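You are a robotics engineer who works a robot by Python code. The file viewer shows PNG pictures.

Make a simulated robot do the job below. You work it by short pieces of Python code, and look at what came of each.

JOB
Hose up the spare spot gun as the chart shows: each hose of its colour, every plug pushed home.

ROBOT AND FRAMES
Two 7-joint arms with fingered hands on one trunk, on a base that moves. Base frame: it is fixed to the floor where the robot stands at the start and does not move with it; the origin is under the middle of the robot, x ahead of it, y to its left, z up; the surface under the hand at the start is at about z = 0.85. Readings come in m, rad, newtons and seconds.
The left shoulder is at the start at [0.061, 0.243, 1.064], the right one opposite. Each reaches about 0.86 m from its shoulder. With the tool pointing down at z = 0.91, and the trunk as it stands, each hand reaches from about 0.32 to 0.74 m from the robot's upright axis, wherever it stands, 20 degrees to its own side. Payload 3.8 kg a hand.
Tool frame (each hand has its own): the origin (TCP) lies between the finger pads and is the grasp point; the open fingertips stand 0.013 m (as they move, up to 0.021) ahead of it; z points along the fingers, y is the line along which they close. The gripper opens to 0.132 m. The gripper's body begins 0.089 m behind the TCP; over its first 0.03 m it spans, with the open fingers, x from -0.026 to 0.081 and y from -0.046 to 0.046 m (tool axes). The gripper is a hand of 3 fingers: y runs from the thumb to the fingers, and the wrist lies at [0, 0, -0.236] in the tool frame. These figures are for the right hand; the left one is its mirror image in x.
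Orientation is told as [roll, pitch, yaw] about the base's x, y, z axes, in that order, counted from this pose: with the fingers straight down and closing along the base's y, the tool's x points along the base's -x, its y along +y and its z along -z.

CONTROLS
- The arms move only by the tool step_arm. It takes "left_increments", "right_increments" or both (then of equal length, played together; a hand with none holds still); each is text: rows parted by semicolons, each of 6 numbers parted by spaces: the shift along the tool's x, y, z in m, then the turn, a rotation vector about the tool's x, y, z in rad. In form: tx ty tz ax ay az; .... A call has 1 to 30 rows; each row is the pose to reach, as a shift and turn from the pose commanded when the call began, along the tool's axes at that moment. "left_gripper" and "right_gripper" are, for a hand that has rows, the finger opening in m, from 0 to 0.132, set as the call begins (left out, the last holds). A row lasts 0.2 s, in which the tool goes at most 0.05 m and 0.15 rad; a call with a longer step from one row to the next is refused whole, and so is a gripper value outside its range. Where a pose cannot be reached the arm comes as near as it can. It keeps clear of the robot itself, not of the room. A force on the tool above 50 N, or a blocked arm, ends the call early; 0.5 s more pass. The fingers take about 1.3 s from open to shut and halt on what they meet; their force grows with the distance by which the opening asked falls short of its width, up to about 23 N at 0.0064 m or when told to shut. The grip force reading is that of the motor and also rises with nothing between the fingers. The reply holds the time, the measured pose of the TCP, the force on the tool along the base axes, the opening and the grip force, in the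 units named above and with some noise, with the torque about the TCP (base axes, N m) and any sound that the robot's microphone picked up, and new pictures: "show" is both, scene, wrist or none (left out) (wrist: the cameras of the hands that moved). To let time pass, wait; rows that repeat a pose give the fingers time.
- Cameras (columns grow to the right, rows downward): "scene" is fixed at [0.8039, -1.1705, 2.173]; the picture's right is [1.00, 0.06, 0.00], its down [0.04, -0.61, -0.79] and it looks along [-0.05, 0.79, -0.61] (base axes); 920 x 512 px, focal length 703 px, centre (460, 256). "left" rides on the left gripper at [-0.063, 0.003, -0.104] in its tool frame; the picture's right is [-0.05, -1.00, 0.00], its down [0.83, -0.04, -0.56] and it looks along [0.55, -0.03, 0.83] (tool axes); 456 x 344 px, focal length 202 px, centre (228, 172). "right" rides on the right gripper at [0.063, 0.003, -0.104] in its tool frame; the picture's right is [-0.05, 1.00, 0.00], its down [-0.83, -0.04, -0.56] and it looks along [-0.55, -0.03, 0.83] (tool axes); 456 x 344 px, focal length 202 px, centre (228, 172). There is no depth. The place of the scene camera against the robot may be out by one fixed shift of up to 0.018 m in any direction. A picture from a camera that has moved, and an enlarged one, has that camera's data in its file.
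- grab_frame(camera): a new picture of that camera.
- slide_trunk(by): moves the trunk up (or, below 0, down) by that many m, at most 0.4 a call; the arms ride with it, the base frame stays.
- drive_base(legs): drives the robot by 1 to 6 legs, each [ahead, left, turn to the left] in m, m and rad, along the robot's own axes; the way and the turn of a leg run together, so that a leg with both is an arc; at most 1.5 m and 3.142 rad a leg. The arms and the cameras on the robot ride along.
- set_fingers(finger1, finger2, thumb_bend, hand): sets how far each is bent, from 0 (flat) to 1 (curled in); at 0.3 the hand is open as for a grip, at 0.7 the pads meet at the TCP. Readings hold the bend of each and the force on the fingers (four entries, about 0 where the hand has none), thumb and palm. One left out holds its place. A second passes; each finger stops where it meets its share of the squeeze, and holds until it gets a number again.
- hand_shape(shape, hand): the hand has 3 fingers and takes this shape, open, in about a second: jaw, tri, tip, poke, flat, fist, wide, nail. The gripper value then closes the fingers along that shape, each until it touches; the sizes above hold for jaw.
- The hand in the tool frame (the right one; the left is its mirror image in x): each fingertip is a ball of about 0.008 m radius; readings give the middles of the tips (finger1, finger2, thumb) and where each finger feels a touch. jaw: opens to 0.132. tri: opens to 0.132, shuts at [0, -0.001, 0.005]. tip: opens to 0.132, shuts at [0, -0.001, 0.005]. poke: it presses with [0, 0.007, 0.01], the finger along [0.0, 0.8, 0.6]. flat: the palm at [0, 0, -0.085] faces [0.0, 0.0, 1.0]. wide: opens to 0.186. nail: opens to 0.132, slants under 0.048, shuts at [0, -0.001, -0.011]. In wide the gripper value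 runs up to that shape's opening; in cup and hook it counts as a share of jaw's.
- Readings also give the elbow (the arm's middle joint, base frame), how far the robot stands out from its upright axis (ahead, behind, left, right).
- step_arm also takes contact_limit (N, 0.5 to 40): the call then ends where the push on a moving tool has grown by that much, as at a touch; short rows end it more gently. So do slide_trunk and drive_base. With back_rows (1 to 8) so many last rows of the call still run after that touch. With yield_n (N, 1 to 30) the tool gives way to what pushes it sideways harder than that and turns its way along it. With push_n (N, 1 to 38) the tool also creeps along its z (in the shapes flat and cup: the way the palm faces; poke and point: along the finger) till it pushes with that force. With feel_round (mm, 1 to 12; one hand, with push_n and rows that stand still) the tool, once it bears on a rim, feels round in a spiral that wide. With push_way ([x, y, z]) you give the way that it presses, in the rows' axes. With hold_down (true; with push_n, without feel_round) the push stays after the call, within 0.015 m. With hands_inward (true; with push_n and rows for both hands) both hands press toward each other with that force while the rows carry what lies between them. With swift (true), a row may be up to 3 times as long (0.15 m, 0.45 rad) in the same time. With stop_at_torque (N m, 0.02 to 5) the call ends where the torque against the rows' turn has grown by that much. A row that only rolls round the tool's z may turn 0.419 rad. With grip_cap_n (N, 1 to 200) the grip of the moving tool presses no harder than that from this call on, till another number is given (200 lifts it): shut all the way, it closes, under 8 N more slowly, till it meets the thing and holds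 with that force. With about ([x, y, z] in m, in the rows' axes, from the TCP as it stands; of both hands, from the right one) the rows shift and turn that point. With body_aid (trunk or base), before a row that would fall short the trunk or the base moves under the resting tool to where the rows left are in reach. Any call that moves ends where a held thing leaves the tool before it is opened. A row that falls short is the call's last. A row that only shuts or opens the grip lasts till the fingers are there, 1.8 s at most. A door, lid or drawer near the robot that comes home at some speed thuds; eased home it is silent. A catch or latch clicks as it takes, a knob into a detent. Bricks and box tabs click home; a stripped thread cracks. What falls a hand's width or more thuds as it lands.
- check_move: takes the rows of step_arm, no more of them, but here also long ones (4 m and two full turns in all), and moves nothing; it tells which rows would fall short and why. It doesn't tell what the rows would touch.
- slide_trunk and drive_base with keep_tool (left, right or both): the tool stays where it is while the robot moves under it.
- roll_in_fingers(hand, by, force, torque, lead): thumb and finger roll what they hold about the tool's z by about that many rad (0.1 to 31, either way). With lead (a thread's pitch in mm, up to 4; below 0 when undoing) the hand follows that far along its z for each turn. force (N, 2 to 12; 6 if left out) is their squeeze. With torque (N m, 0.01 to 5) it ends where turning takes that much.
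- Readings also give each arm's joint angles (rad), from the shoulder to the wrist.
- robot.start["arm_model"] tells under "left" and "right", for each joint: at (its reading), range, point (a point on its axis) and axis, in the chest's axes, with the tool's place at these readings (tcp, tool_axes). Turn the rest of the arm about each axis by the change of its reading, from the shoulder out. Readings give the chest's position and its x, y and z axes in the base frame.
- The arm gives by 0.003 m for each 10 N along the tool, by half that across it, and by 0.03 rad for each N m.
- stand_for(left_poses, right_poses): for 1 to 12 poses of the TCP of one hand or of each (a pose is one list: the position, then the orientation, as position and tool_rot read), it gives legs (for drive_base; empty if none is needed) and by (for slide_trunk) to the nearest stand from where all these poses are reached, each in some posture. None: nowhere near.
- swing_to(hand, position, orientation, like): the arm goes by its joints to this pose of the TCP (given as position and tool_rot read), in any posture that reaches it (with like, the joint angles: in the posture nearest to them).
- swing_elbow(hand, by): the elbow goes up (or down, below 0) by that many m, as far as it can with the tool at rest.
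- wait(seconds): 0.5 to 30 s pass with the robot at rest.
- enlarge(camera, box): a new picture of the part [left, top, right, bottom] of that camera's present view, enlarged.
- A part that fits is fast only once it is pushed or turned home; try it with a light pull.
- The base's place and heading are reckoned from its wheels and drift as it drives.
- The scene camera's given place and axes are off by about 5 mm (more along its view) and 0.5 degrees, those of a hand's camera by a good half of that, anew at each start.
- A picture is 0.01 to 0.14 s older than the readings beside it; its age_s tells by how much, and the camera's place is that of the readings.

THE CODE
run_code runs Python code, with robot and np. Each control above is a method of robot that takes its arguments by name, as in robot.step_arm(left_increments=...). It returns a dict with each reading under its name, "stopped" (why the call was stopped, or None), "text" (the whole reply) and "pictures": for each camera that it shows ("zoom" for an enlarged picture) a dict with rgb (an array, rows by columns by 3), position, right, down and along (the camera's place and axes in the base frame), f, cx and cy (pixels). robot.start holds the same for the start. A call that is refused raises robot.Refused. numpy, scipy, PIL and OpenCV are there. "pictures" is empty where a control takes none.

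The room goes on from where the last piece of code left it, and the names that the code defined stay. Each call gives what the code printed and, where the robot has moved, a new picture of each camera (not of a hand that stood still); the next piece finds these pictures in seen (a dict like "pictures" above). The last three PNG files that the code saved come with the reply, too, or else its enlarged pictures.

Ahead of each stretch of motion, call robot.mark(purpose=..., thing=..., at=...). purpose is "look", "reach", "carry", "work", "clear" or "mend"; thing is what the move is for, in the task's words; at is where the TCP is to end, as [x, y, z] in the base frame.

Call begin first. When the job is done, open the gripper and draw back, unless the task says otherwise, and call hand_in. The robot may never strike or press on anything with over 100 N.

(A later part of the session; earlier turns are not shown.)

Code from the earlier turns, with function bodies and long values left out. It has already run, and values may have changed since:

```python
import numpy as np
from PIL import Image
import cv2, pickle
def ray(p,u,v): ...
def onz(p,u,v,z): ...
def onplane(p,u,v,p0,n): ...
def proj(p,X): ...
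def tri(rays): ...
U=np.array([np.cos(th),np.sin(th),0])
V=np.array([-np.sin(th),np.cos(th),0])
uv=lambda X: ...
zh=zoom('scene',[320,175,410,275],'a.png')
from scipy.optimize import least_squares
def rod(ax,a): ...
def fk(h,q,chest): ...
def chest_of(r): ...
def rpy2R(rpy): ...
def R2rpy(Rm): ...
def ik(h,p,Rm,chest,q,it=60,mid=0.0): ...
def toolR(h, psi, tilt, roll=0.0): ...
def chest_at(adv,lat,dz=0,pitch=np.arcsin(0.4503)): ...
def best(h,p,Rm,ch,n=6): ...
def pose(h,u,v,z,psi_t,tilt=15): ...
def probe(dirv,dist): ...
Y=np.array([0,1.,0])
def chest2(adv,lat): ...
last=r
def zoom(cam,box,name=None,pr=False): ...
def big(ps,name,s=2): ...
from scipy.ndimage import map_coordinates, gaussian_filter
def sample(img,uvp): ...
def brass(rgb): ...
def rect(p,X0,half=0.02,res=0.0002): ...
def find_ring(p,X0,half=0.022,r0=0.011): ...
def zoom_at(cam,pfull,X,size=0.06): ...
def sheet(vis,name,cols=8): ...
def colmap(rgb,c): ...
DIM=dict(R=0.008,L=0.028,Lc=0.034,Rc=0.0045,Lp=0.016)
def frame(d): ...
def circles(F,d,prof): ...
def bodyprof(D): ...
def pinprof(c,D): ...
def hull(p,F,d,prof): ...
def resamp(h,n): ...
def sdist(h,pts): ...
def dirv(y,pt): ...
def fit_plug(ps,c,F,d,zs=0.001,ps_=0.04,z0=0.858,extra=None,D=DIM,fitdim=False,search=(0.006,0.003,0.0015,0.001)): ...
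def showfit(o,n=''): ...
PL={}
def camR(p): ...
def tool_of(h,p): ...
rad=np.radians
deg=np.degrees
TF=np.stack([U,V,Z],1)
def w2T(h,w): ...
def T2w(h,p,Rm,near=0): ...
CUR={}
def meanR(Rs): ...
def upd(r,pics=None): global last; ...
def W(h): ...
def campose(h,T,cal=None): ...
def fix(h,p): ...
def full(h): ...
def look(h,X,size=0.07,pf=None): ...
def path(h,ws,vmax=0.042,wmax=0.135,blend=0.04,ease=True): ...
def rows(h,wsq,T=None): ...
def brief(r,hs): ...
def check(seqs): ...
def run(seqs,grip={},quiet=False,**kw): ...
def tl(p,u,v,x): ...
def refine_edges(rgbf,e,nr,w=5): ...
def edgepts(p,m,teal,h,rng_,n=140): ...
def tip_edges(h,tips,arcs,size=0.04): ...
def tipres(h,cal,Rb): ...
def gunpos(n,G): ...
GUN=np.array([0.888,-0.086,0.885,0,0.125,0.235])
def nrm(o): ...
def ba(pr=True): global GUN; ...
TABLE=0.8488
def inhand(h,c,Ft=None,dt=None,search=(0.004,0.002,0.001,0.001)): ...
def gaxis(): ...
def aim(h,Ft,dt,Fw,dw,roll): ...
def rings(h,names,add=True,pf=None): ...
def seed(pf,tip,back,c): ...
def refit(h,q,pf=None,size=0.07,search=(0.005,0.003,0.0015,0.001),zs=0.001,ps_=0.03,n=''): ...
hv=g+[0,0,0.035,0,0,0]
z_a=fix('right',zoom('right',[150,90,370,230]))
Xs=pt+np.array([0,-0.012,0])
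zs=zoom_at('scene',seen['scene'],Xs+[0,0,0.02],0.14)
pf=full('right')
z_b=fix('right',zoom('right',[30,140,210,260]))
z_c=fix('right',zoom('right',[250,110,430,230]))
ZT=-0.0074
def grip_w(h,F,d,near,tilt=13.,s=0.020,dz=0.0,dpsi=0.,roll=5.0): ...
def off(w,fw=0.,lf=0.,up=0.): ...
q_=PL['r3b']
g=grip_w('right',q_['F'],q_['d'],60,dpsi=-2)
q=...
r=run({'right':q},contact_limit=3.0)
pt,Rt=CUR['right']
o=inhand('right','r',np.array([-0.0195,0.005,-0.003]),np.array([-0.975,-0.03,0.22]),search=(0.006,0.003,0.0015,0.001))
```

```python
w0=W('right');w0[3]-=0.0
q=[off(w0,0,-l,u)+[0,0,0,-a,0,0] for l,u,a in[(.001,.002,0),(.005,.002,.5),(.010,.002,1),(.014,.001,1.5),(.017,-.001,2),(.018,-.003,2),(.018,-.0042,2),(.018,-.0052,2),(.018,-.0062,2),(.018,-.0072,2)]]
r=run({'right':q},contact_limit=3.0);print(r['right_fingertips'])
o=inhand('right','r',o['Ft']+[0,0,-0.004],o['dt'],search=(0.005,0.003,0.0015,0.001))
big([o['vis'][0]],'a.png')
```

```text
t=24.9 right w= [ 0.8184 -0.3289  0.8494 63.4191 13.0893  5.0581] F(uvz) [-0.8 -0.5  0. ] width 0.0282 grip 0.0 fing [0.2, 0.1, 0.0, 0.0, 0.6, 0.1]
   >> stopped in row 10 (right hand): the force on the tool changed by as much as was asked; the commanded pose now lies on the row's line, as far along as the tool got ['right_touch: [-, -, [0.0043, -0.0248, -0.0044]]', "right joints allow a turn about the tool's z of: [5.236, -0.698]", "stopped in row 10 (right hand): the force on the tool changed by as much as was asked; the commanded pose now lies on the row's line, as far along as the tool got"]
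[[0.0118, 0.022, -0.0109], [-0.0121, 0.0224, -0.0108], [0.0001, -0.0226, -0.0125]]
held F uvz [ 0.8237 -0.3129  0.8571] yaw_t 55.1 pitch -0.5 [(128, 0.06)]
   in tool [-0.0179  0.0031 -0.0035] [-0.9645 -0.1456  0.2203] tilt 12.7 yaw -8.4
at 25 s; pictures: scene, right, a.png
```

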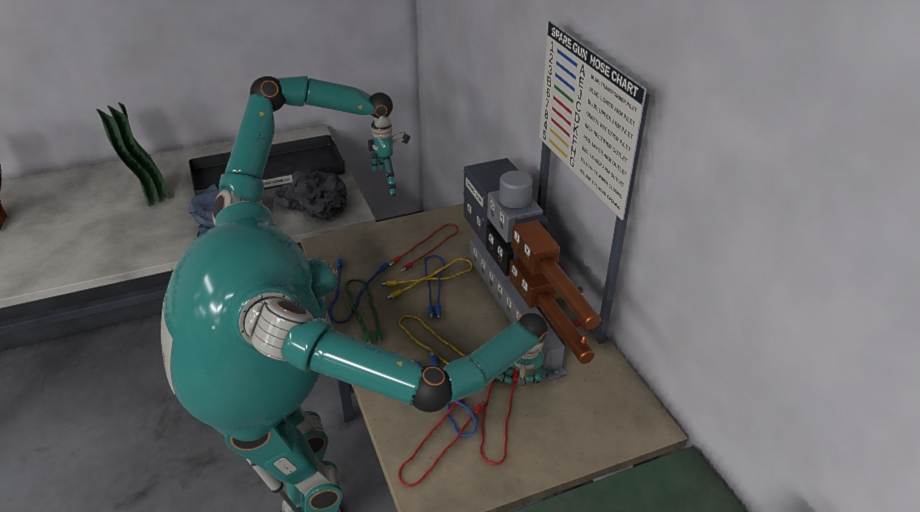

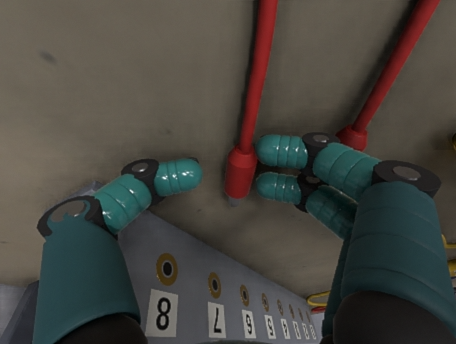

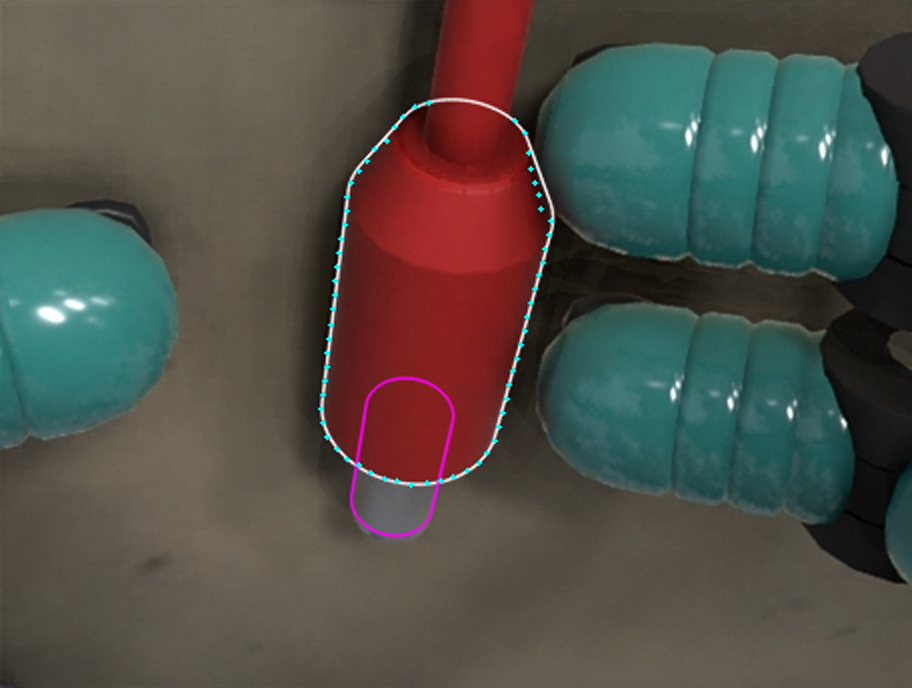

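```python
w0=W('right')
r=run({'right':[w0]*5},{'right':0.0},push_n=3.0);print(r['right_fingertips'])
o=inhand('right','r',o['Ft']+[0,-0.004,0],o['dt']);v1=o['vis'][0]
robot.mark(purpose='carry',thing='red hose plug to socket 8',at=list(gunpos('8',GUN)-0.05*U))
w0=W('right')
r=run({'right':[w0+[0,0,dz,0,0,0] for dz in(0.002,0.007,0.014,0.022,0.028,0.030)]});print(r['right_fingertips'])
o=inhand('right','r',o['Ft'],o['dt']);big([v1,o['vis'][0]],'a.png')
```

```text
t=27.2 right w= [ 0.8176 -0.3285  0.8485 63.3126 13.0746  5.1339] F(uvz) [-0.1  0.8  3.8] width 0.0087 grip 22.5 fing [13.5, 9.6, 0.0, 0.1, 19.6, 0.0]
   >> None ['left_mean force: [-0.16, 0.11, -0.01]', 'right_mean force: [-0.47, 0.02, 2.79]', 'right_touch: [[0.0108, 0.005, -0.0103], [-0.0105, 0.0043, -0.008], [-0.0011, -0.0083, -0.0097]]', "right joints allow a turn about the tool's z of: [5.236, -0.698]"]
[[0.0122, 0.011, -0.0121], [-0.0107, 0.0093, -0.0108], [-0.0003, -0.0146, -0.0127]]
held F uvz [ 0.8302 -0.316   0.8564] yaw_t 54.9 pitch 1.0 [(69, 0.05)]
   in tool [-0.0183 -0.005  -0.0044] [-0.9703 -0.1437  0.1944] tilt 11.2 yaw -8.3
t=28.7 right w= [ 0.8183 -0.327   0.8767 63.421  13.18    5.0836] F(uvz) [ 0.3 -0.3  0.1] width 0.0082 grip 15.8 fing [8.3, 7.1, 0.1, 0.1, 14.8, 0.1]
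   >> None ['right_touch: [[0.01, 0.006, -0.0112], [-0.0098, 0.0055, -0.0077], [-0.0014, -0.0091, -0.0104]]', "right joints allow a turn about the tool's z of: [5.236, -0.698]"]
[[0.0121, 0.0118, -0.0109], [-0.0107, 0.0093, -0.0108], [-0.0003, -0.0146, -0.0127]]
held F uvz [ 0.8311 -0.314   0.8842] yaw_t 55.2 pitch 2.6 [(72, 0.06)]
   in tool [-0.0187 -0.0049 -0.0038] [-0.976  -0.1378  0.1688] tilt 9.7 yaw -7.9
at 29 s; pictures: scene, right, a.png
```

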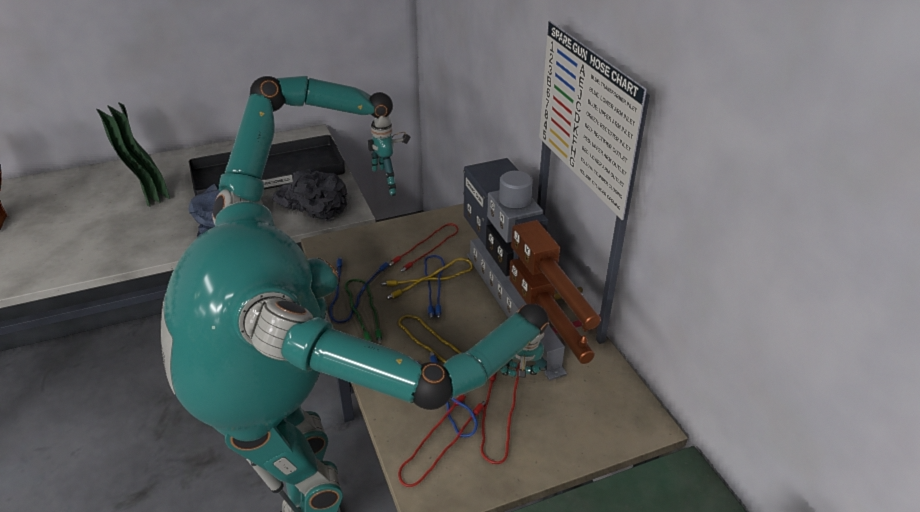

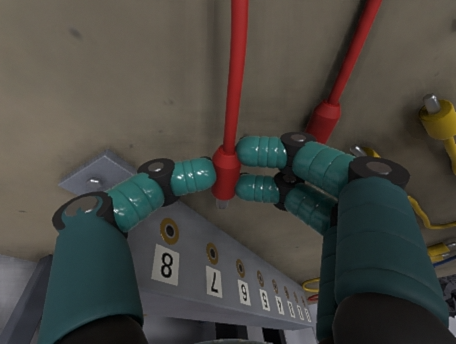

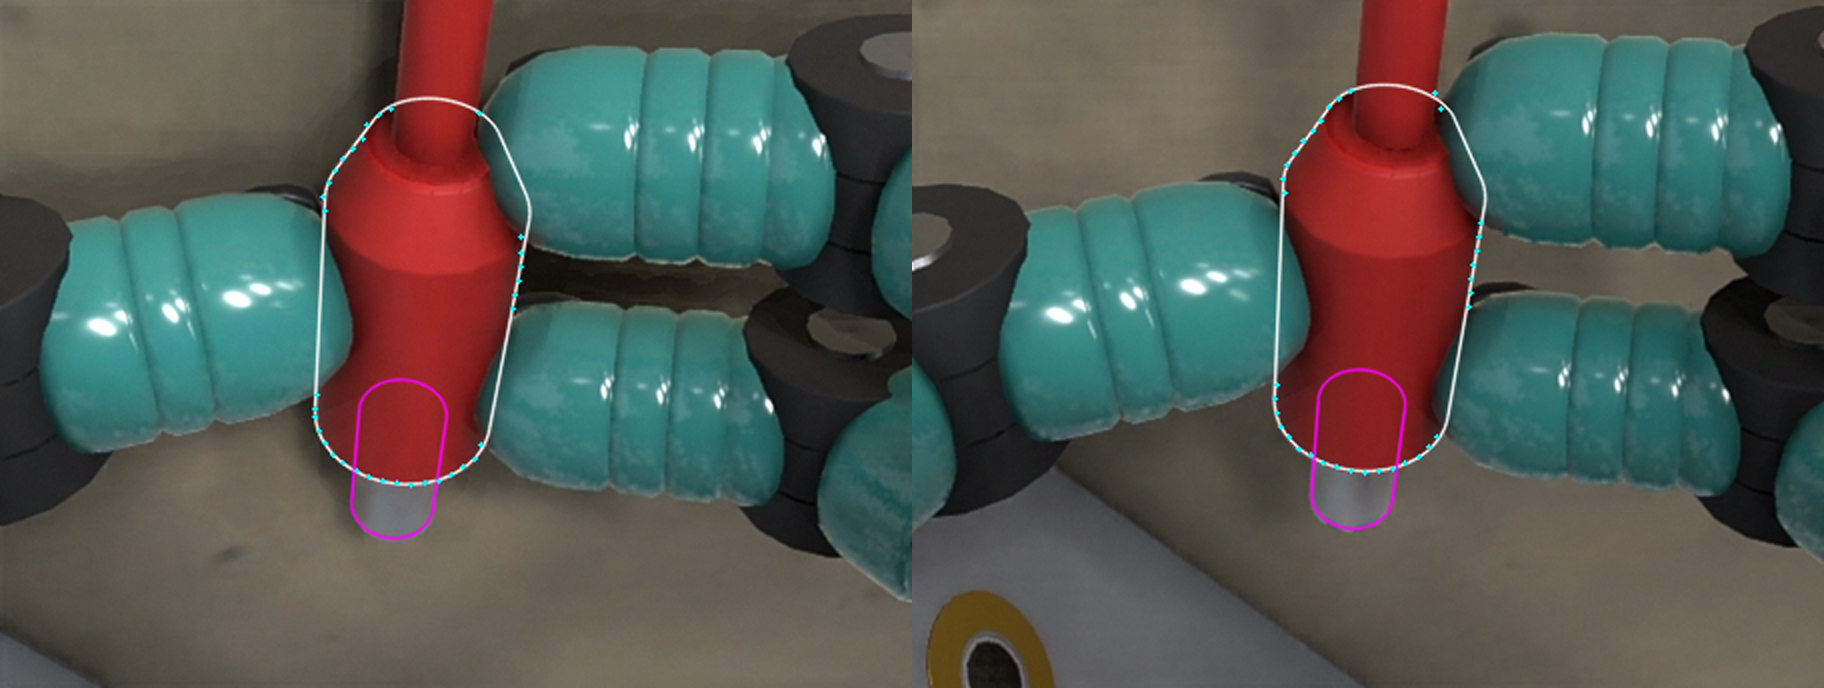

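```python
w=aim('right',o['Ft'],o['dt'],gunpos('8',GUN)-0.027*gaxis(),gaxis(),5.0);print(w)
q=path('right',[w+[-0.012,-0.006,0.0,8,0,0],w]);print(len(q),check({'right':q})['text'][:30])
r=run({'right':q})
o=inhand('right','r',o['Ft'],o['dt']);rg=rings('right','876')
big([o['vis'][0],look('right',gunpos('8',GUN)-0.01*U,0.06)],'a.png')
```

```text
[ 0.8439 -0.294   0.8782  7.9594 10.5077  5.    ]
9 every row is in reach
right fi
t=31.0 right w= [ 0.8441 -0.2944  0.8794  8.0197 10.4342  4.9946] F(uvz) [-0.5 -0.8 -0.6] width 0.0081 grip 16.3 fing [6.8, 7.3, 0.0, 0.0, 14.0, 0.0]
   >> None ['right_touch: [[0.0095, 0.0055, -0.01], [-0.01, 0.0046, -0.008], [-0.001, -0.0087, -0.01]]', "right joints allow a turn about the tool's z of: [5.236, -1.92]"]
held F uvz [ 0.8643 -0.297   0.8848] yaw_t 1.2 pitch 3.5 [(70, 0.07)]
   in tool [-0.0204 -0.0049 -0.0022] [-0.9875 -0.1131  0.1097] tilt 6.3 yaw -6.5
  ring 8 off(vz mm) [0.2 0.2] r 0.0104 q 0.84
at 32 s; pictures: scene, right, a.png
```

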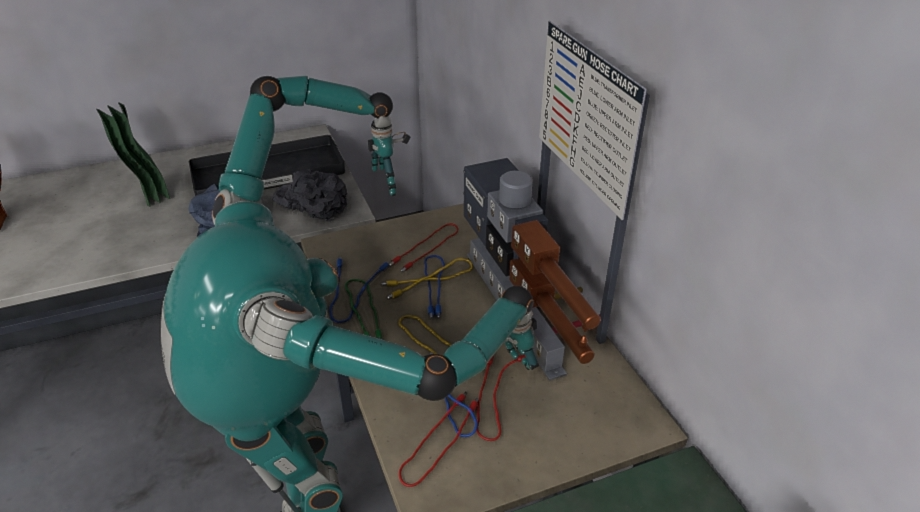

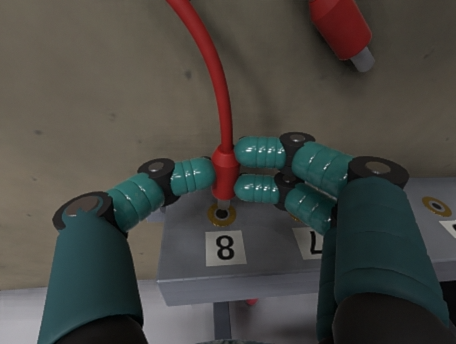

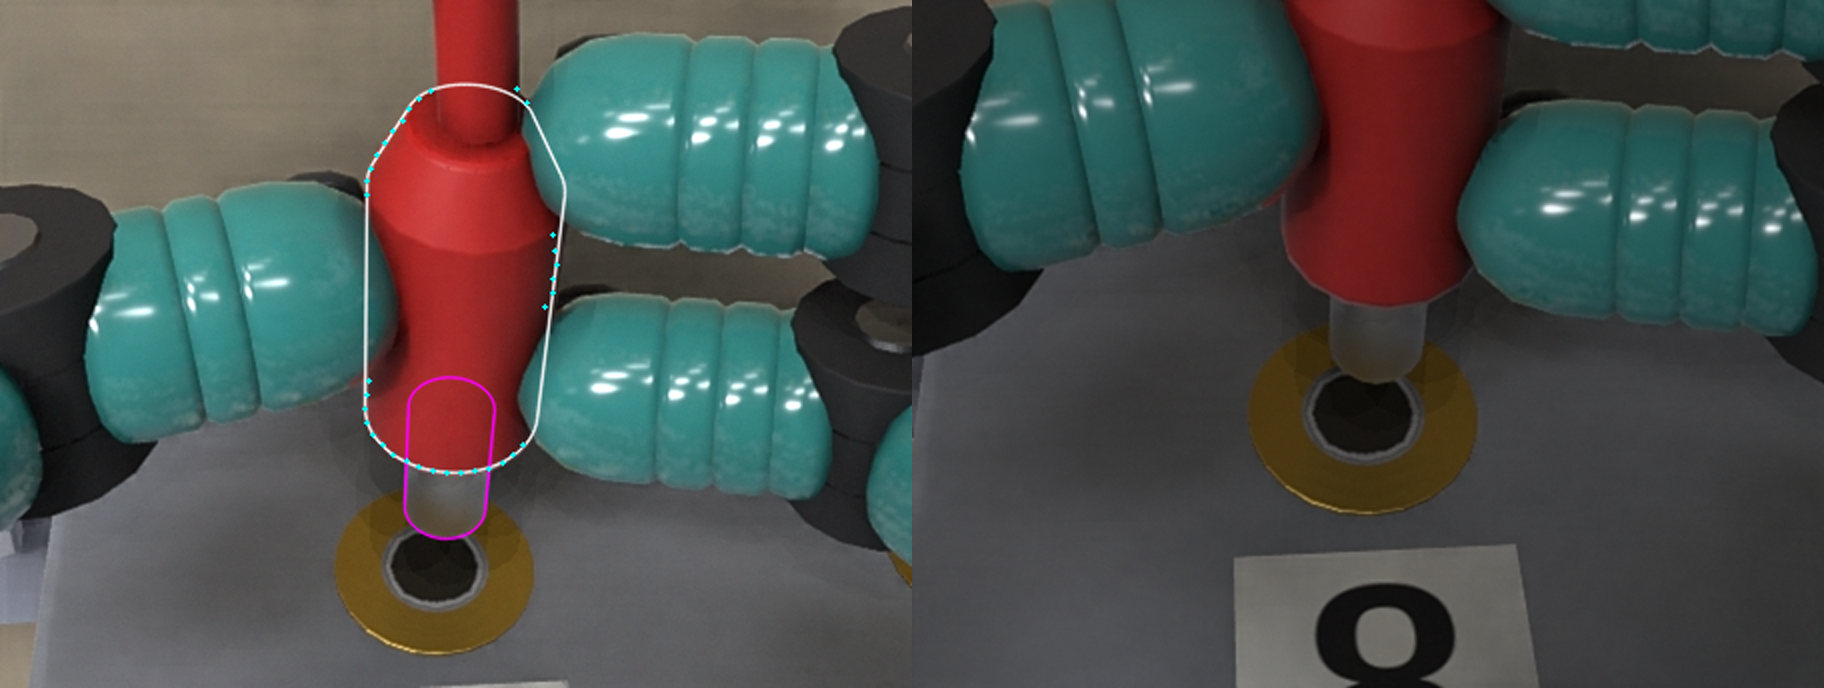

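```python
DIM.update(Lp=0.0165,Lt=0.0135,kt=0.62)
def pinprof(c,D):
    rp=0.003 if c=='y' else 0.004
    return [(0,rp),(D['Lt'],rp),(D['Lp'],rp*D['kt'])]
def gradedges(rgbf,q,nr,rng_,thr=2.0,chan=None):
    t=np.arange(-rng_-2,rng_+2.01,0.5);pr=sample(rgbf,q[:,None]+nr[:,None]*t[None,:,None])
    if chan is not None:pr=pr[...,chan:chan+1]
    g=np.linalg.norm(np.gradient(pr,axis=1),axis=2)*2*(np.abs(t)<=rng_)[None]
    j=(g*np.exp(-0.5*(t/rng_)**2)).argmax(1);w=g**3*(np.abs(np.arange(len(t))[None]-j[:,None])<=4);te=(w*t).sum(1)/(w.sum(1)+1e-12)
    return q+nr*te[:,None],g[np.arange(len(q)),j]>thr
def refine_plug(p,c,F,d,extra=None,keys=(),D=None,its=(0.0009,0.0006,0.0005)):
    D=D or DIM;m=colmap(p['rgb'],c);tl_=colmap(p['rgb'],'t');rgbf=gaussian_filter(p['rgb'].astype(float),(1.0,1.0,0))
    x=np.r_[F,np.arctan2(d[1],d[0]),np.arcsin(d[2]),[D[k] for k in keys]];DD=lambda x:dict(D,**dict(zip(keys,x[5:])))
    tld=cv2.dilate(tl_.astype(np.float32),np.ones((9,9),np.uint8))
    for sr in its:
        F,d=x[:3],dirv(*x[3:5]);k=p['f']/((F-p['position'])@p['along']);hb=hull(p,F,d,bodyprof(DD(x)))
        e1=edgepts(p,m,tl_,hb,max(5,round(sr*k)));e1=e1[sample(tld,e1)<0.5]
        q,nr=resamp(hull(p,F,d,pinprof(c,DD(x))),110);ok=(sdist(hb,q)>0.0007*k)&(sample(tld,q)<0.5);e2,o2=gradedges(rgbf,q,nr,max(3,sr*k));e2=e2[ok&o2]
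        C3=circles(F,d,[(-DD(x)['L'],DD(x)['R'])]);vw=p['position']-C3;vw/=np.linalg.norm(vw,axis=1)[:,None]
        q=proj(p,C3);tg=np.roll(q,-1,0)-np.roll(q,1,0);nr=np.c_[tg[:,1],-tg[:,0]];nr/=np.linalg.norm(nr,axis=1)[:,None]
        ok=(((C3-C3.mean(0))/DD(x)['R']*vw).sum(1)>0.2)&(sample(tld,q)<0.3)&(sample(m,q+5*nr)>0.8)&(sample(m,q-5*nr)>0.8)
        e3,o3=gradedges(rgbf,q,nr,max(3,sr*k),1.2,{'r':0,'y':0,'g':1,'b':2}[c]);e3=e3[ok&o3]
        def res(x):
            F,d=x[:3],dirv(*x[3:5]);Dx=DD(x);s0=max(0.6,k*0.0001)
            a=sdist(hull(p,F,d,bodyprof(Dx)),e1)/s0;b=sdist(hull(p,F,d,pinprof(c,Dx)),e2)/s0/1.3;cc=sdist(hull(p,F,d,[(-Dx['L'],Dx['R'])]),e3)/s0
            s=np.r_[a,b,cc];out=[0.45*np.sign(s)*np.sqrt(np.log1p(s*s))]
            if extra is not None:out.append(extra(F,d))
            return np.concatenate(out)
        o=least_squares(res,x,x_scale=np.r_[[1e-3]*3,[.03]*2,[0.1 if k_=='kt' else 1e-3 for k_ in keys]],max_nfev=40);x=o.x
    F,d=x[:3],dirv(*x[3:5]);im=np.ascontiguousarray(np.clip(p['rgb']*1.35,0,255).astype(np.uint8))
    for hh,col in((hull(p,F,d,bodyprof(DD(x))),(255,255,255)),(hull(p,F,d,pinprof(c,DD(x))),(255,0,255))):
        cv2.polylines(im,[np.round((hh-0.5)*16).astype(np.int32)],True,col,1,cv2.LINE_AA,4)
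    for q in np.r_[e1[::2],e2[::2],e3]:cv2.circle(im,(int(q[0]),int(q[1])),1,(0,255,255),-1)
    try:sd=np.sqrt(np.diag(np.linalg.inv(o.jac.T@o.jac)))
    except Exception:sd=np.full(len(x),np.nan)
    return dict(F=F,d=d,x=x,rms=(len(e1),len(e2),len(e3),'sd z %.1f pitch %.1f'%(sd[2]*1000,deg(sd[4]))),vis=[im],c=c)
vis=[]
flat=lambda F,d:np.array([d[2]/0.004])
pfl=full('left')
for n in('r1b','r1a','y1b'):
    q_=PL[n];o_=refit('left',q_,pfl,size=0.06,search=(0.008,0.005,0.003,0.0015),n=n,zs=0.003)
    o_=refine_plug(look('left',q_['F']-0.008*q_['d'],0.06,pfl),q_['c'],q_['F'],q_['d'],flat,keys=('Lp','L'));showfit(o_);print(o_['x'][5:]);vis+=o_['vis']
o2=refine_plug(o['zp'],'r',o['F'],o['d']);showfit(o2);pt,Rt=CUR['right'];print(Rt.T@(o2['F']-pt),Rt.T@o2['d'])
for Lp in(0.016,0.017,0.018):
    o3=refine_plug(o['zp'],'r',o['F'],o['d'],D=dict(DIM,Lp=Lp,Lt=Lp-0.003));showfit(o3,Lp)
sheet(vis+o2['vis'],'a.png',4)
```

```text
r1b F uvz [0.689  0.1888 0.8516] yaw_t -149.3 pitch -0.3 [(129, 0.05)]
 F uvz [0.6886 0.1879 0.8499] yaw_t -149.4 pitch 0.0 (130, 70, 18, 'sd z 0.9 pitch 0.2')
[0.0159 0.0262]
r1a F uvz [0.6646 0.2299 0.8512] yaw_t -149.4 pitch -0.2 [(130, 0.12)]
 F uvz [0.6636 0.2285 0.8476] yaw_t -149.3 pitch 0.0 (130, 70, 20, 'sd z 1.2 pitch 0.2')
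[0.0161 0.0264]
y1b F uvz [0.6174 0.0843 0.8509] yaw_t -164.7 pitch -0.5 [(131, 0.07)]
 F uvz [0.6161 0.082  0.8481] yaw_t -165.2 pitch 0.0 (131, 67, 14, 'sd z 1.2 pitch 0.2')
[0.0163 0.0263]
 F uvz [ 0.8637 -0.2971  0.8852] yaw_t 1.3 pitch 2.0 (66, 45, 21, 'sd z 0.4 pitch 0.4')
[-0.0199 -0.0049 -0.0027] [-0.9841 -0.1141  0.1363]
0.016 F uvz [ 0.8644 -0.297   0.8848] yaw_t 1.3 pitch 2.8 (67, 45, 22, 'sd z 0.4 pitch 0.4')
0.017 F uvz [ 0.8625 -0.2972  0.886 ] yaw_t 1.1 pitch 0.9 (68, 45, 21, 'sd z 0.4 pitch 0.3')
0.018 F uvz [ 0.862  -0.2972  0.8863] yaw_t 1.1 pitch 0.2 (67, 46, 21, 'sd z 0.3 pitch 0.3')
at 37 s; pictures: a.png
```

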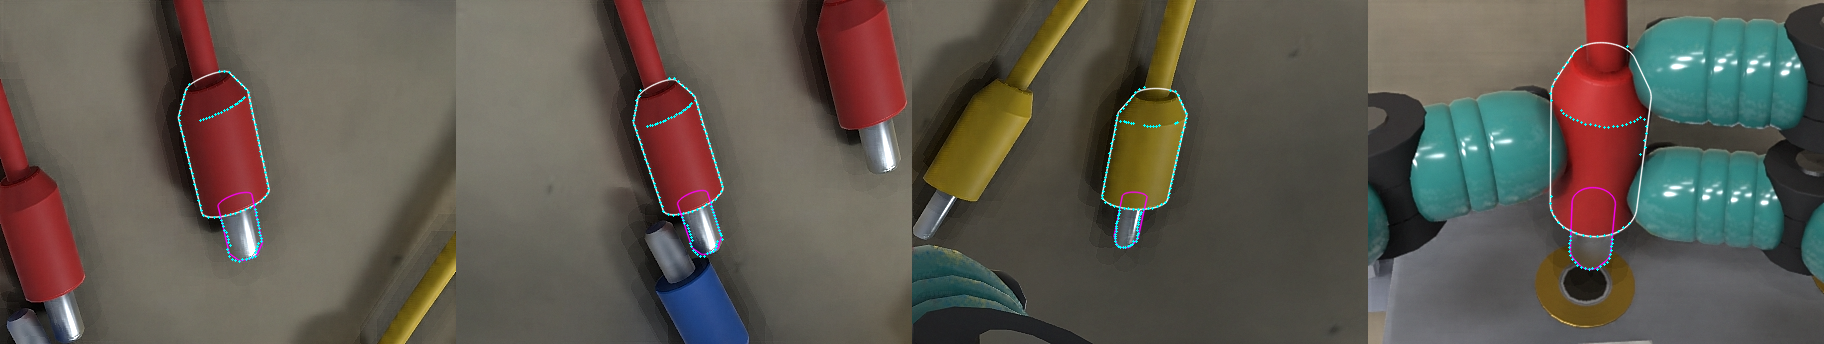

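```python
DIM.update(L=0.026,Lp=0.016,Lt=0.014,kt=0.62)
def held(h,c,Ft,dt,sock=None,coarse=True):
    """one enlarged picture: the held plug, and the socket if it is near"""
    pt,Rt=CUR[h];F=pt+Rt@Ft;d=Rt@dt/np.linalg.norm(dt)
    pf=dict(campose(h,CUR[h]),f=201.9,cx=228.,cy=172.,rgb=np.zeros((344,456,1)))
    zp=look(h,F+(0.002 if sock else -0.008)*d,0.066 if sock else 0.06,pf)
    if coarse:o=fit_plug([zp],c,F,d,z0=None,search=(0.003,0.0015,0.001),extra=lambda F_,d_:np.r_[(F_-F)/0.004,(d_-d)/0.1]);F_,d_=o['F'],o['d']
    else:F_,d_=F,d
    o=refine_plug(zp,c,F_,d_);o['Ft']=Rt.T@(o['F']-pt);o['dt']=Rt.T@o['d'];o['zp']=zp;o['T']=CUR[h]
    showfit(o,'held');print('   in tool',o['Ft'],'tilt %.1f yaw %.1f'%(deg(np.arcsin(o['dt'][2])),deg(np.arcsin(o['dt'][1]))))
    if sock:
        X=gunpos(sock,GUN);rg=find_ring(zp,X,half=0.016,r0=0.0102);o['S']=X;o['ring']=rg
        if rg and rg['q']>0.3 and np.linalg.norm(rg['X']-X)<0.005:
            o['S']=rg['X'];print('   ring off(vz mm)',np.round((TF.T@(rg['X']-X))[1:]*1000,1),'r %.5f q %.2f'%(rg['r'],rg['q']))
            q_=proj(zp,circles(rg['X'],U,[(0,rg['r'])]));cv2.polylines(o['vis'][0],[np.round((q_-.5)*16).astype(np.int32)],True,(0,255,0),1,cv2.LINE_AA,4)
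        else:print('   no ring')
        print('   tip-socket (uvz mm)',np.round(TF.T@(o['F']+0.016*o['d']-o['S'])*1000,1))
    return o
robot.mark(purpose='work',thing='push red plug home in socket 8',at=list(gunpos('8',GUN)-0.019*U))
o=held('right','r',o['Ft'],o['dt'],'8');v1=o['vis'][0]
ax=gaxis();w0=W('right')
q=[aim('right',o['Ft'],o['dt'],o['S']-s*ax,ax,w0[5]) for s in(0.022,0.019,0.016,0.013,0.010,0.007,0.004,0.002,0.0,-0.0015,-0.003)]
print(q[0],q[-1])
r=run({'right':q},contact_limit=12.0);print(r['right_fingertips'])
S8=o['S']
o=held('right','r',o['Ft'],o['dt']);print('gap',TF.T@(S8-o['F']))
big([v1,o['vis'][0]],'a.png')
```

```text
held F uvz [ 0.8642 -0.2963  0.8852] yaw_t 3.8 pitch 5.1 (67, 49, 19, 'sd z 0.4 pitch 0.4')
   in tool [-0.0204 -0.0042 -0.0025] tilt 4.9 yaw -3.7
   ring off(vz mm) [0.2 0.1] r 0.01032 q 0.84
   tip-socket (uvz mm) [-9.2  1.5  1.6]
[ 0.8469 -0.2936  0.881   3.7568  5.2776  4.9946] [ 0.8719 -0.2936  0.881   3.7568  5.2776  4.9946]
t=42.8 right w= [ 0.8664 -0.2941  0.8797  3.7058  5.506   4.9603] F(uvz) [-3.4  1.  -0.9] width 0.0071 grip 23.0 fing [9.8, 11.3, 0.1, 0.0, 20.4, 0.1]
   >> stopped in row 11 (right hand): the force on the tool changed by as much as was asked; the commanded pose now lies on the row's line, as far along as the tool got ['right_touch: [[0.0078, 0.0059, -0.0054], [-0.0122, 0.0056, -0.0061], [-0.002, -0.0088, -0.0073]]', "right joints allow a turn about the tool's z of: [4.189, -1.745]", "stopped in row 11 (right hand): the force on the tool changed by as much as was asked; the commanded pose now lies on the row's line, as far along as the tool got"]
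[[0.012, 0.0112, -0.0109], [-0.0107, 0.0093, -0.0108], [-0.0003, -0.0146, -0.0127]]
held F uvz [ 0.8849 -0.2972  0.8842] yaw_t 0.5 pitch -1.9 (64, 39, 19, 'sd z 0.3 pitch 0.3')
   in tool [-0.0186 -0.0039 -0.0031] tilt 7.1 yaw -3.4
gap [0.0044 0.0003 0.0008]
at 43 s; pictures: scene, right, a.png
```

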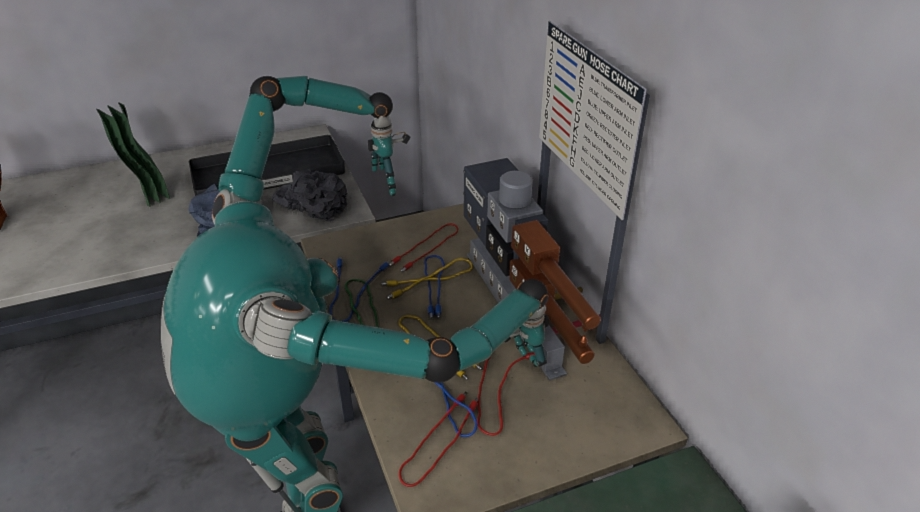

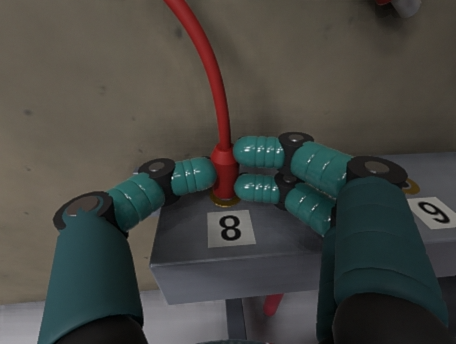

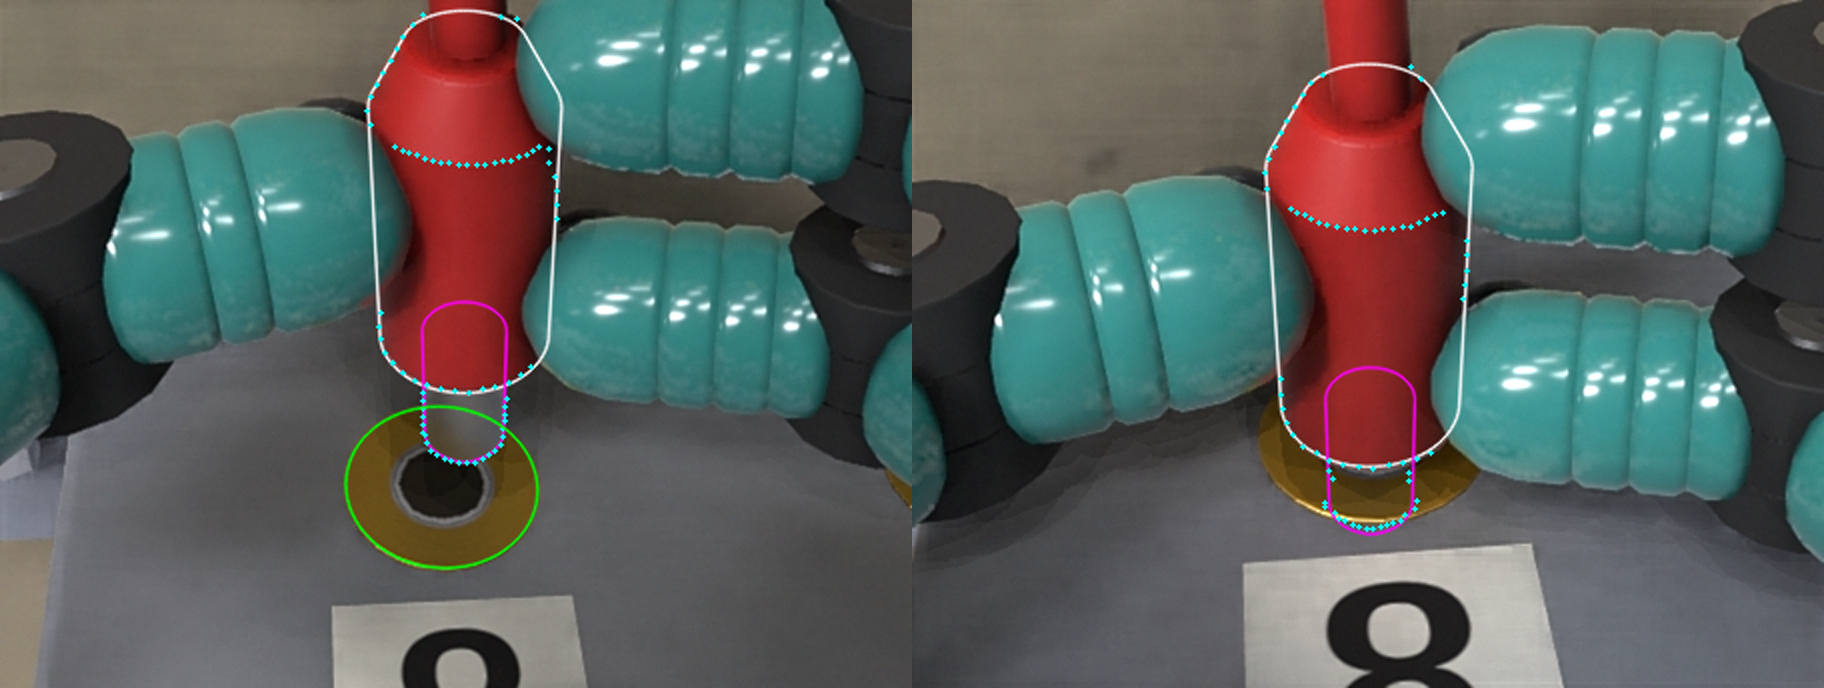

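```python
w0=W('right')
r=run({'right':[w0+[s,0,0,0,0,0] for s in(0.0015,0.003,0.0045,0.006,0.007,0.008,0.009)]},contact_limit=24.0);print(r['right_fingertips'])
def seat(h,c,sock,Ft=None,dt=None,size=0.06):
    """gap between the plug's body and the ring, with the plug taken to be on the socket's axis"""
    X=gunpos(sock,GUN);ax=gaxis();pf=dict(campose(h,CUR[h]),f=201.9,cx=228.,cy=172.,rgb=np.zeros((344,456,1)))
    zp=look(h,X-0.012*ax,size,pf);return zp
zp=seat('right','r','8')
o=fit_plug([zp],'r',S8-0.001*U,U,z0=None,search=(0.004,0.002,0.001),extra=lambda F,d:np.r_[(TF.T@(F-S8))[1:]/0.0007,(d-U)/0.03]);showfit(o);print(TF.T@(S8-o['F']))
big([zp],'a.png')
```

```text
t=44.5 right w= [ 0.8715 -0.2942  0.8798  3.721   5.1474  4.9649] F(uvz) [-14.    0.1   0. ] width 0.0071 grip 21.6 fing [10.3, 12.0, 0.0, 0.0, 21.0, 0.0]
   >> None ['right_touch: [[0.0079, 0.0058, -0.006], [-0.0106, 0.0048, -0.0057], [-0.0022, -0.0089, -0.0067]]', "right joints allow a turn about the tool's z of: [4.189, -1.745]", 'heard: snap']
[[0.012, 0.0112, -0.0109], [-0.0107, 0.0093, -0.0108], [-0.0003, -0.0146, -0.0127]]
 F uvz [ 0.8902 -0.2972  0.8844] yaw_t 0.6 pitch -0.3 [(59, 0.07)]
[-0.0009  0.0004  0.0007]
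at 45 s; pictures: scene, right, a.png
```

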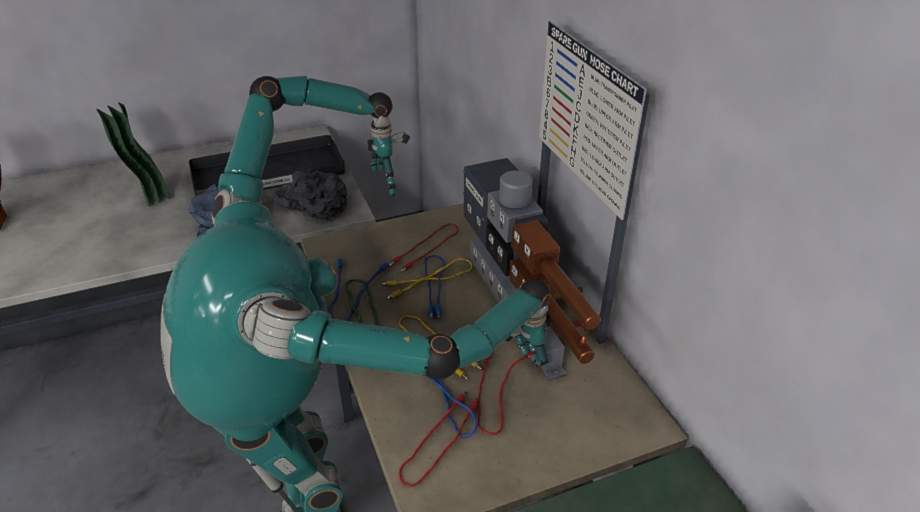

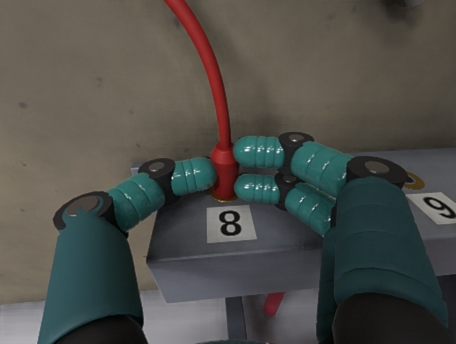

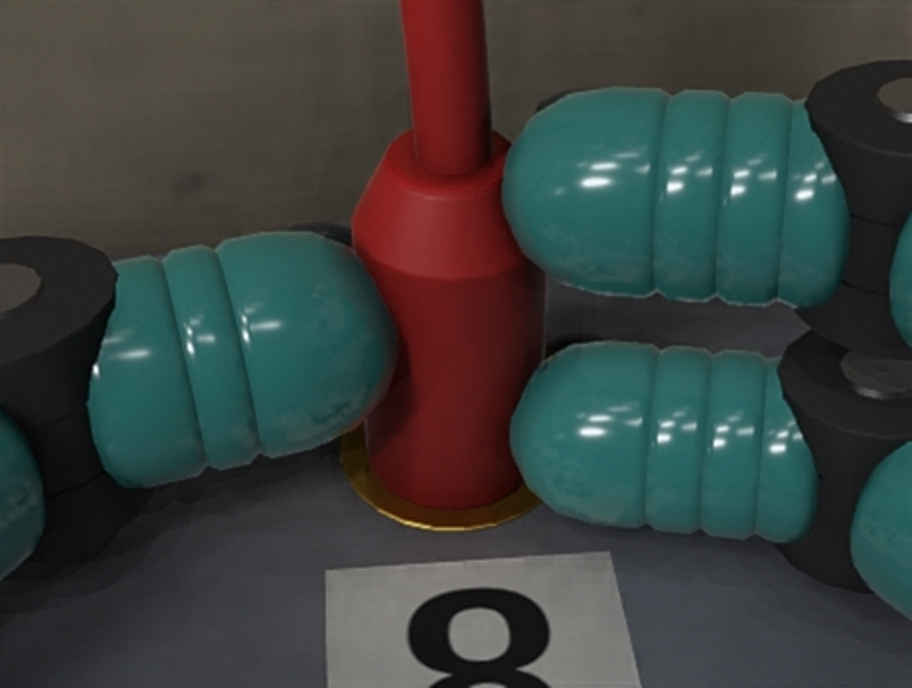

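```python
w0=W('right')
r=run({'right':[w0+[s,0,0,0,0,0] for s in(-0.002,-0.0038,-0.0038,-0.0038)]})
zp=seat('right','r','8');big([zp],'a.png',1)
```

```text
t=45.4 right w= [ 0.871  -0.2941  0.8797  3.7062  5.4026  4.9404] F(uvz) [-2.8  0.6 -1.6] width 0.0071 grip 23.4 fing [10.2, 11.8, 0.0, 0.1, 20.4, 0.1]
   >> None ['left_mean force: [-0.35, -0.12, -0.08]', 'right_mean force: [-3.64, -1.09, -1.27]', 'right_touch: [[0.0086, 0.006, -0.0065], [-0.0108, 0.0048, -0.006], [-0.0019, -0.009, -0.0076]]', "right joints allow a turn about the tool's z of: [4.189, -1.745]"]
at 45 s; pictures: scene, a.png
```

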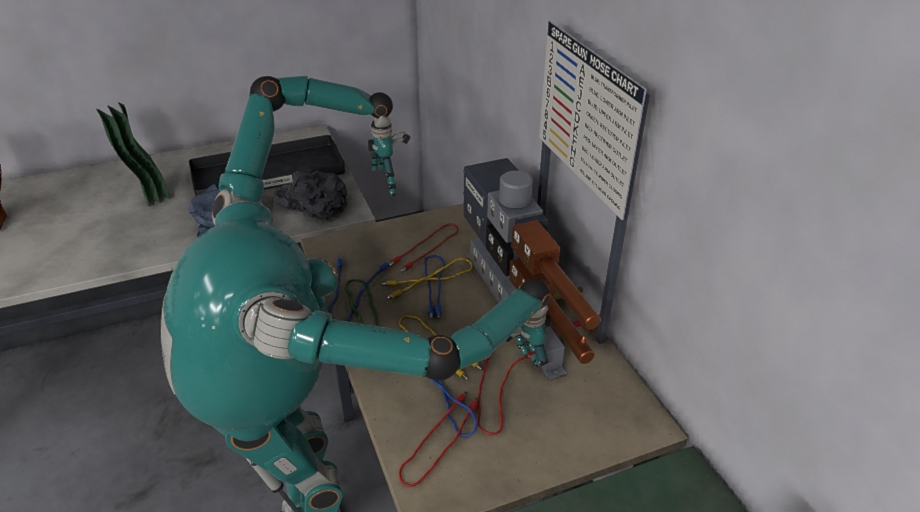

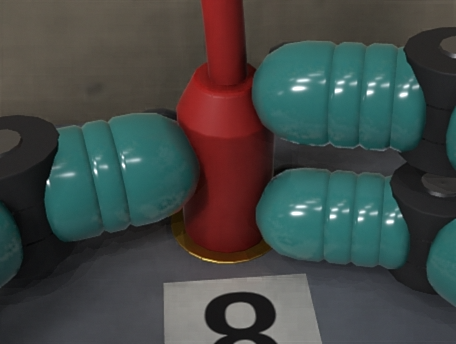

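```python
w0=W('right')
r=run({'right':[w0+[s,0,0,0,0,0] for s in(-0.0027,-0.0027,-0.0027,-0.0027)]})
zp=seat('right','r','8')
zs=zoom('scene',[385,300,565,500]);Image.fromarray(zs['rgb']).save('b.png');big([zp],'a.png',1)
```

```text
t=46.3 right w= [ 0.8712 -0.2944  0.8799  3.715   5.4812  4.951 ] F(uvz) [ 3.  -0.7 -1.7] width 0.007 grip 22.9 fing [9.6, 11.0, 0.1, 0.1, 20.8, 0.0]
   >> None ['left_mean force: [0.0, -0.29, 0.4]', 'right_mean force: [1.5, 0.67, -2.09]', 'right_touch: [[0.0071, 0.006, -0.0061], [-0.0109, 0.0049, -0.0064], [-0.0023, -0.0087, -0.0063]]', "right joints allow a turn about the tool's z of: [4.189, -1.745]"]
at 46 s; pictures: scene, b.png, a.png
```

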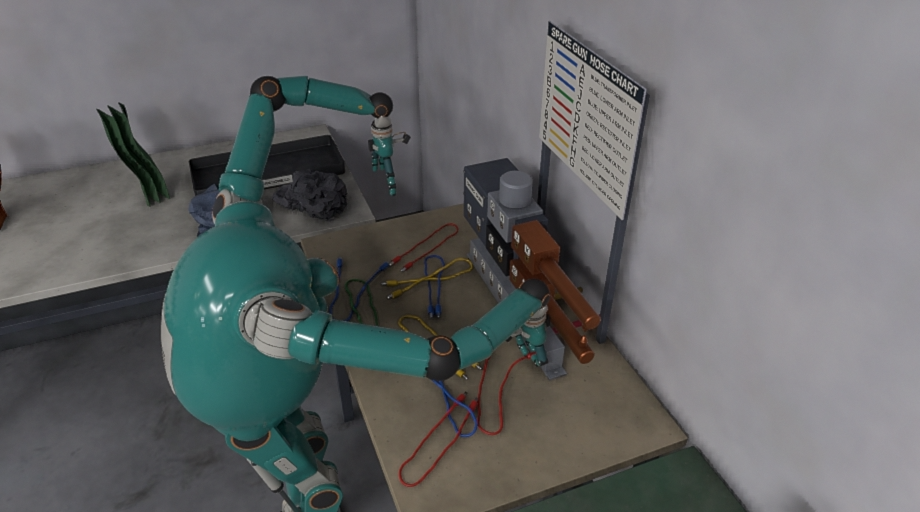

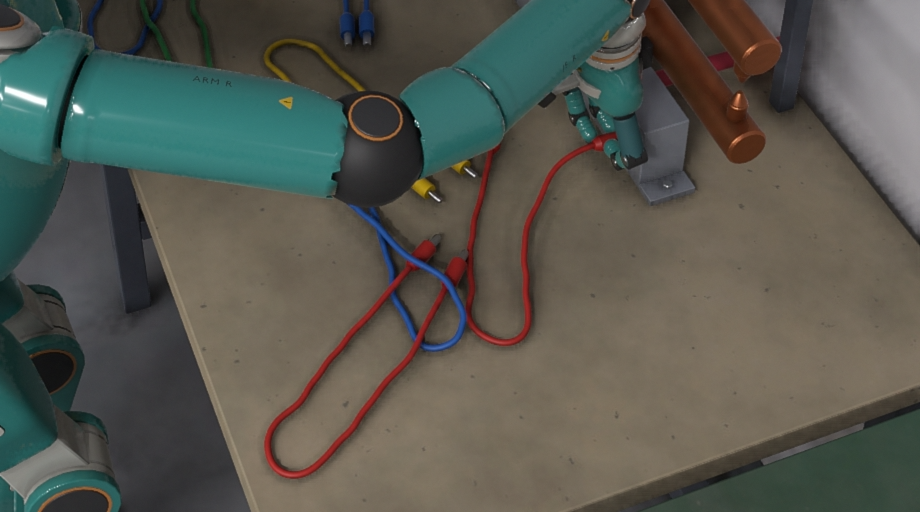

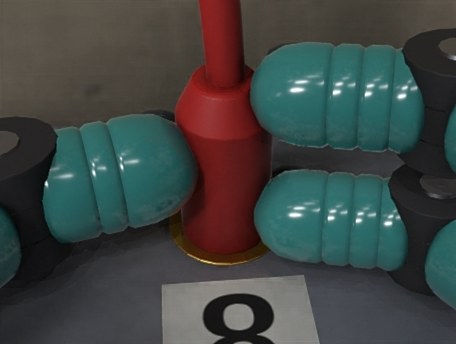

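```python
print(last['stands out'],last['robot x, y, heading'],uv(np.r_[last['robot x, y, heading'][:2],0]))
pt,Rt=CUR['right'];zs=zoom_at('scene',seen['scene'],pt+[0,-0.012,0.1],0.26);Image.fromarray(zs['rgb']).save('a.png')
pl=CUR['left'][0];zs2=zoom_at('scene',seen['scene'],pl+[0,-0.012,0.1],0.28);Image.fromarray(zs2['rgb']).save('b.png')
# hand profile of the left hand from the start picture (seen from its side)
for n,(u,v) in dict(boxTop=(364,150),boxBot=(364,203),palmL=(396,215),palmR=(475,215),ringL=(378,120),ringR=(492,120),camR=(599,180),camBot=(578,207),tip=(436,465)).items():
    print(n,onplane(zh,u,v,np.array([0,0.4052-0.012,0]),Y)-[0.442,0.4052,0.9868])
```

```text
[0.655, 0.28, 0.515, 0.45] [0.2437, 0.0609, 0.436] [ 0.2464 -0.0491  0.    ]
boxTop [-0.0426 -0.012   0.1337]
boxBot [-0.046  -0.012   0.0998]
palmL [-0.0294 -0.012   0.0927]
palmR [ 0.0132 -0.012   0.0945]
ringL [-0.0333 -0.012   0.1529]
ringR [ 0.0271 -0.012   0.1553]
camR [ 0.0813 -0.012   0.1199]
camBot [ 0.069  -0.012   0.1021]
tip [-0.0228 -0.012  -0.0776]
at 46 s; pictures: a.png, b.png
```

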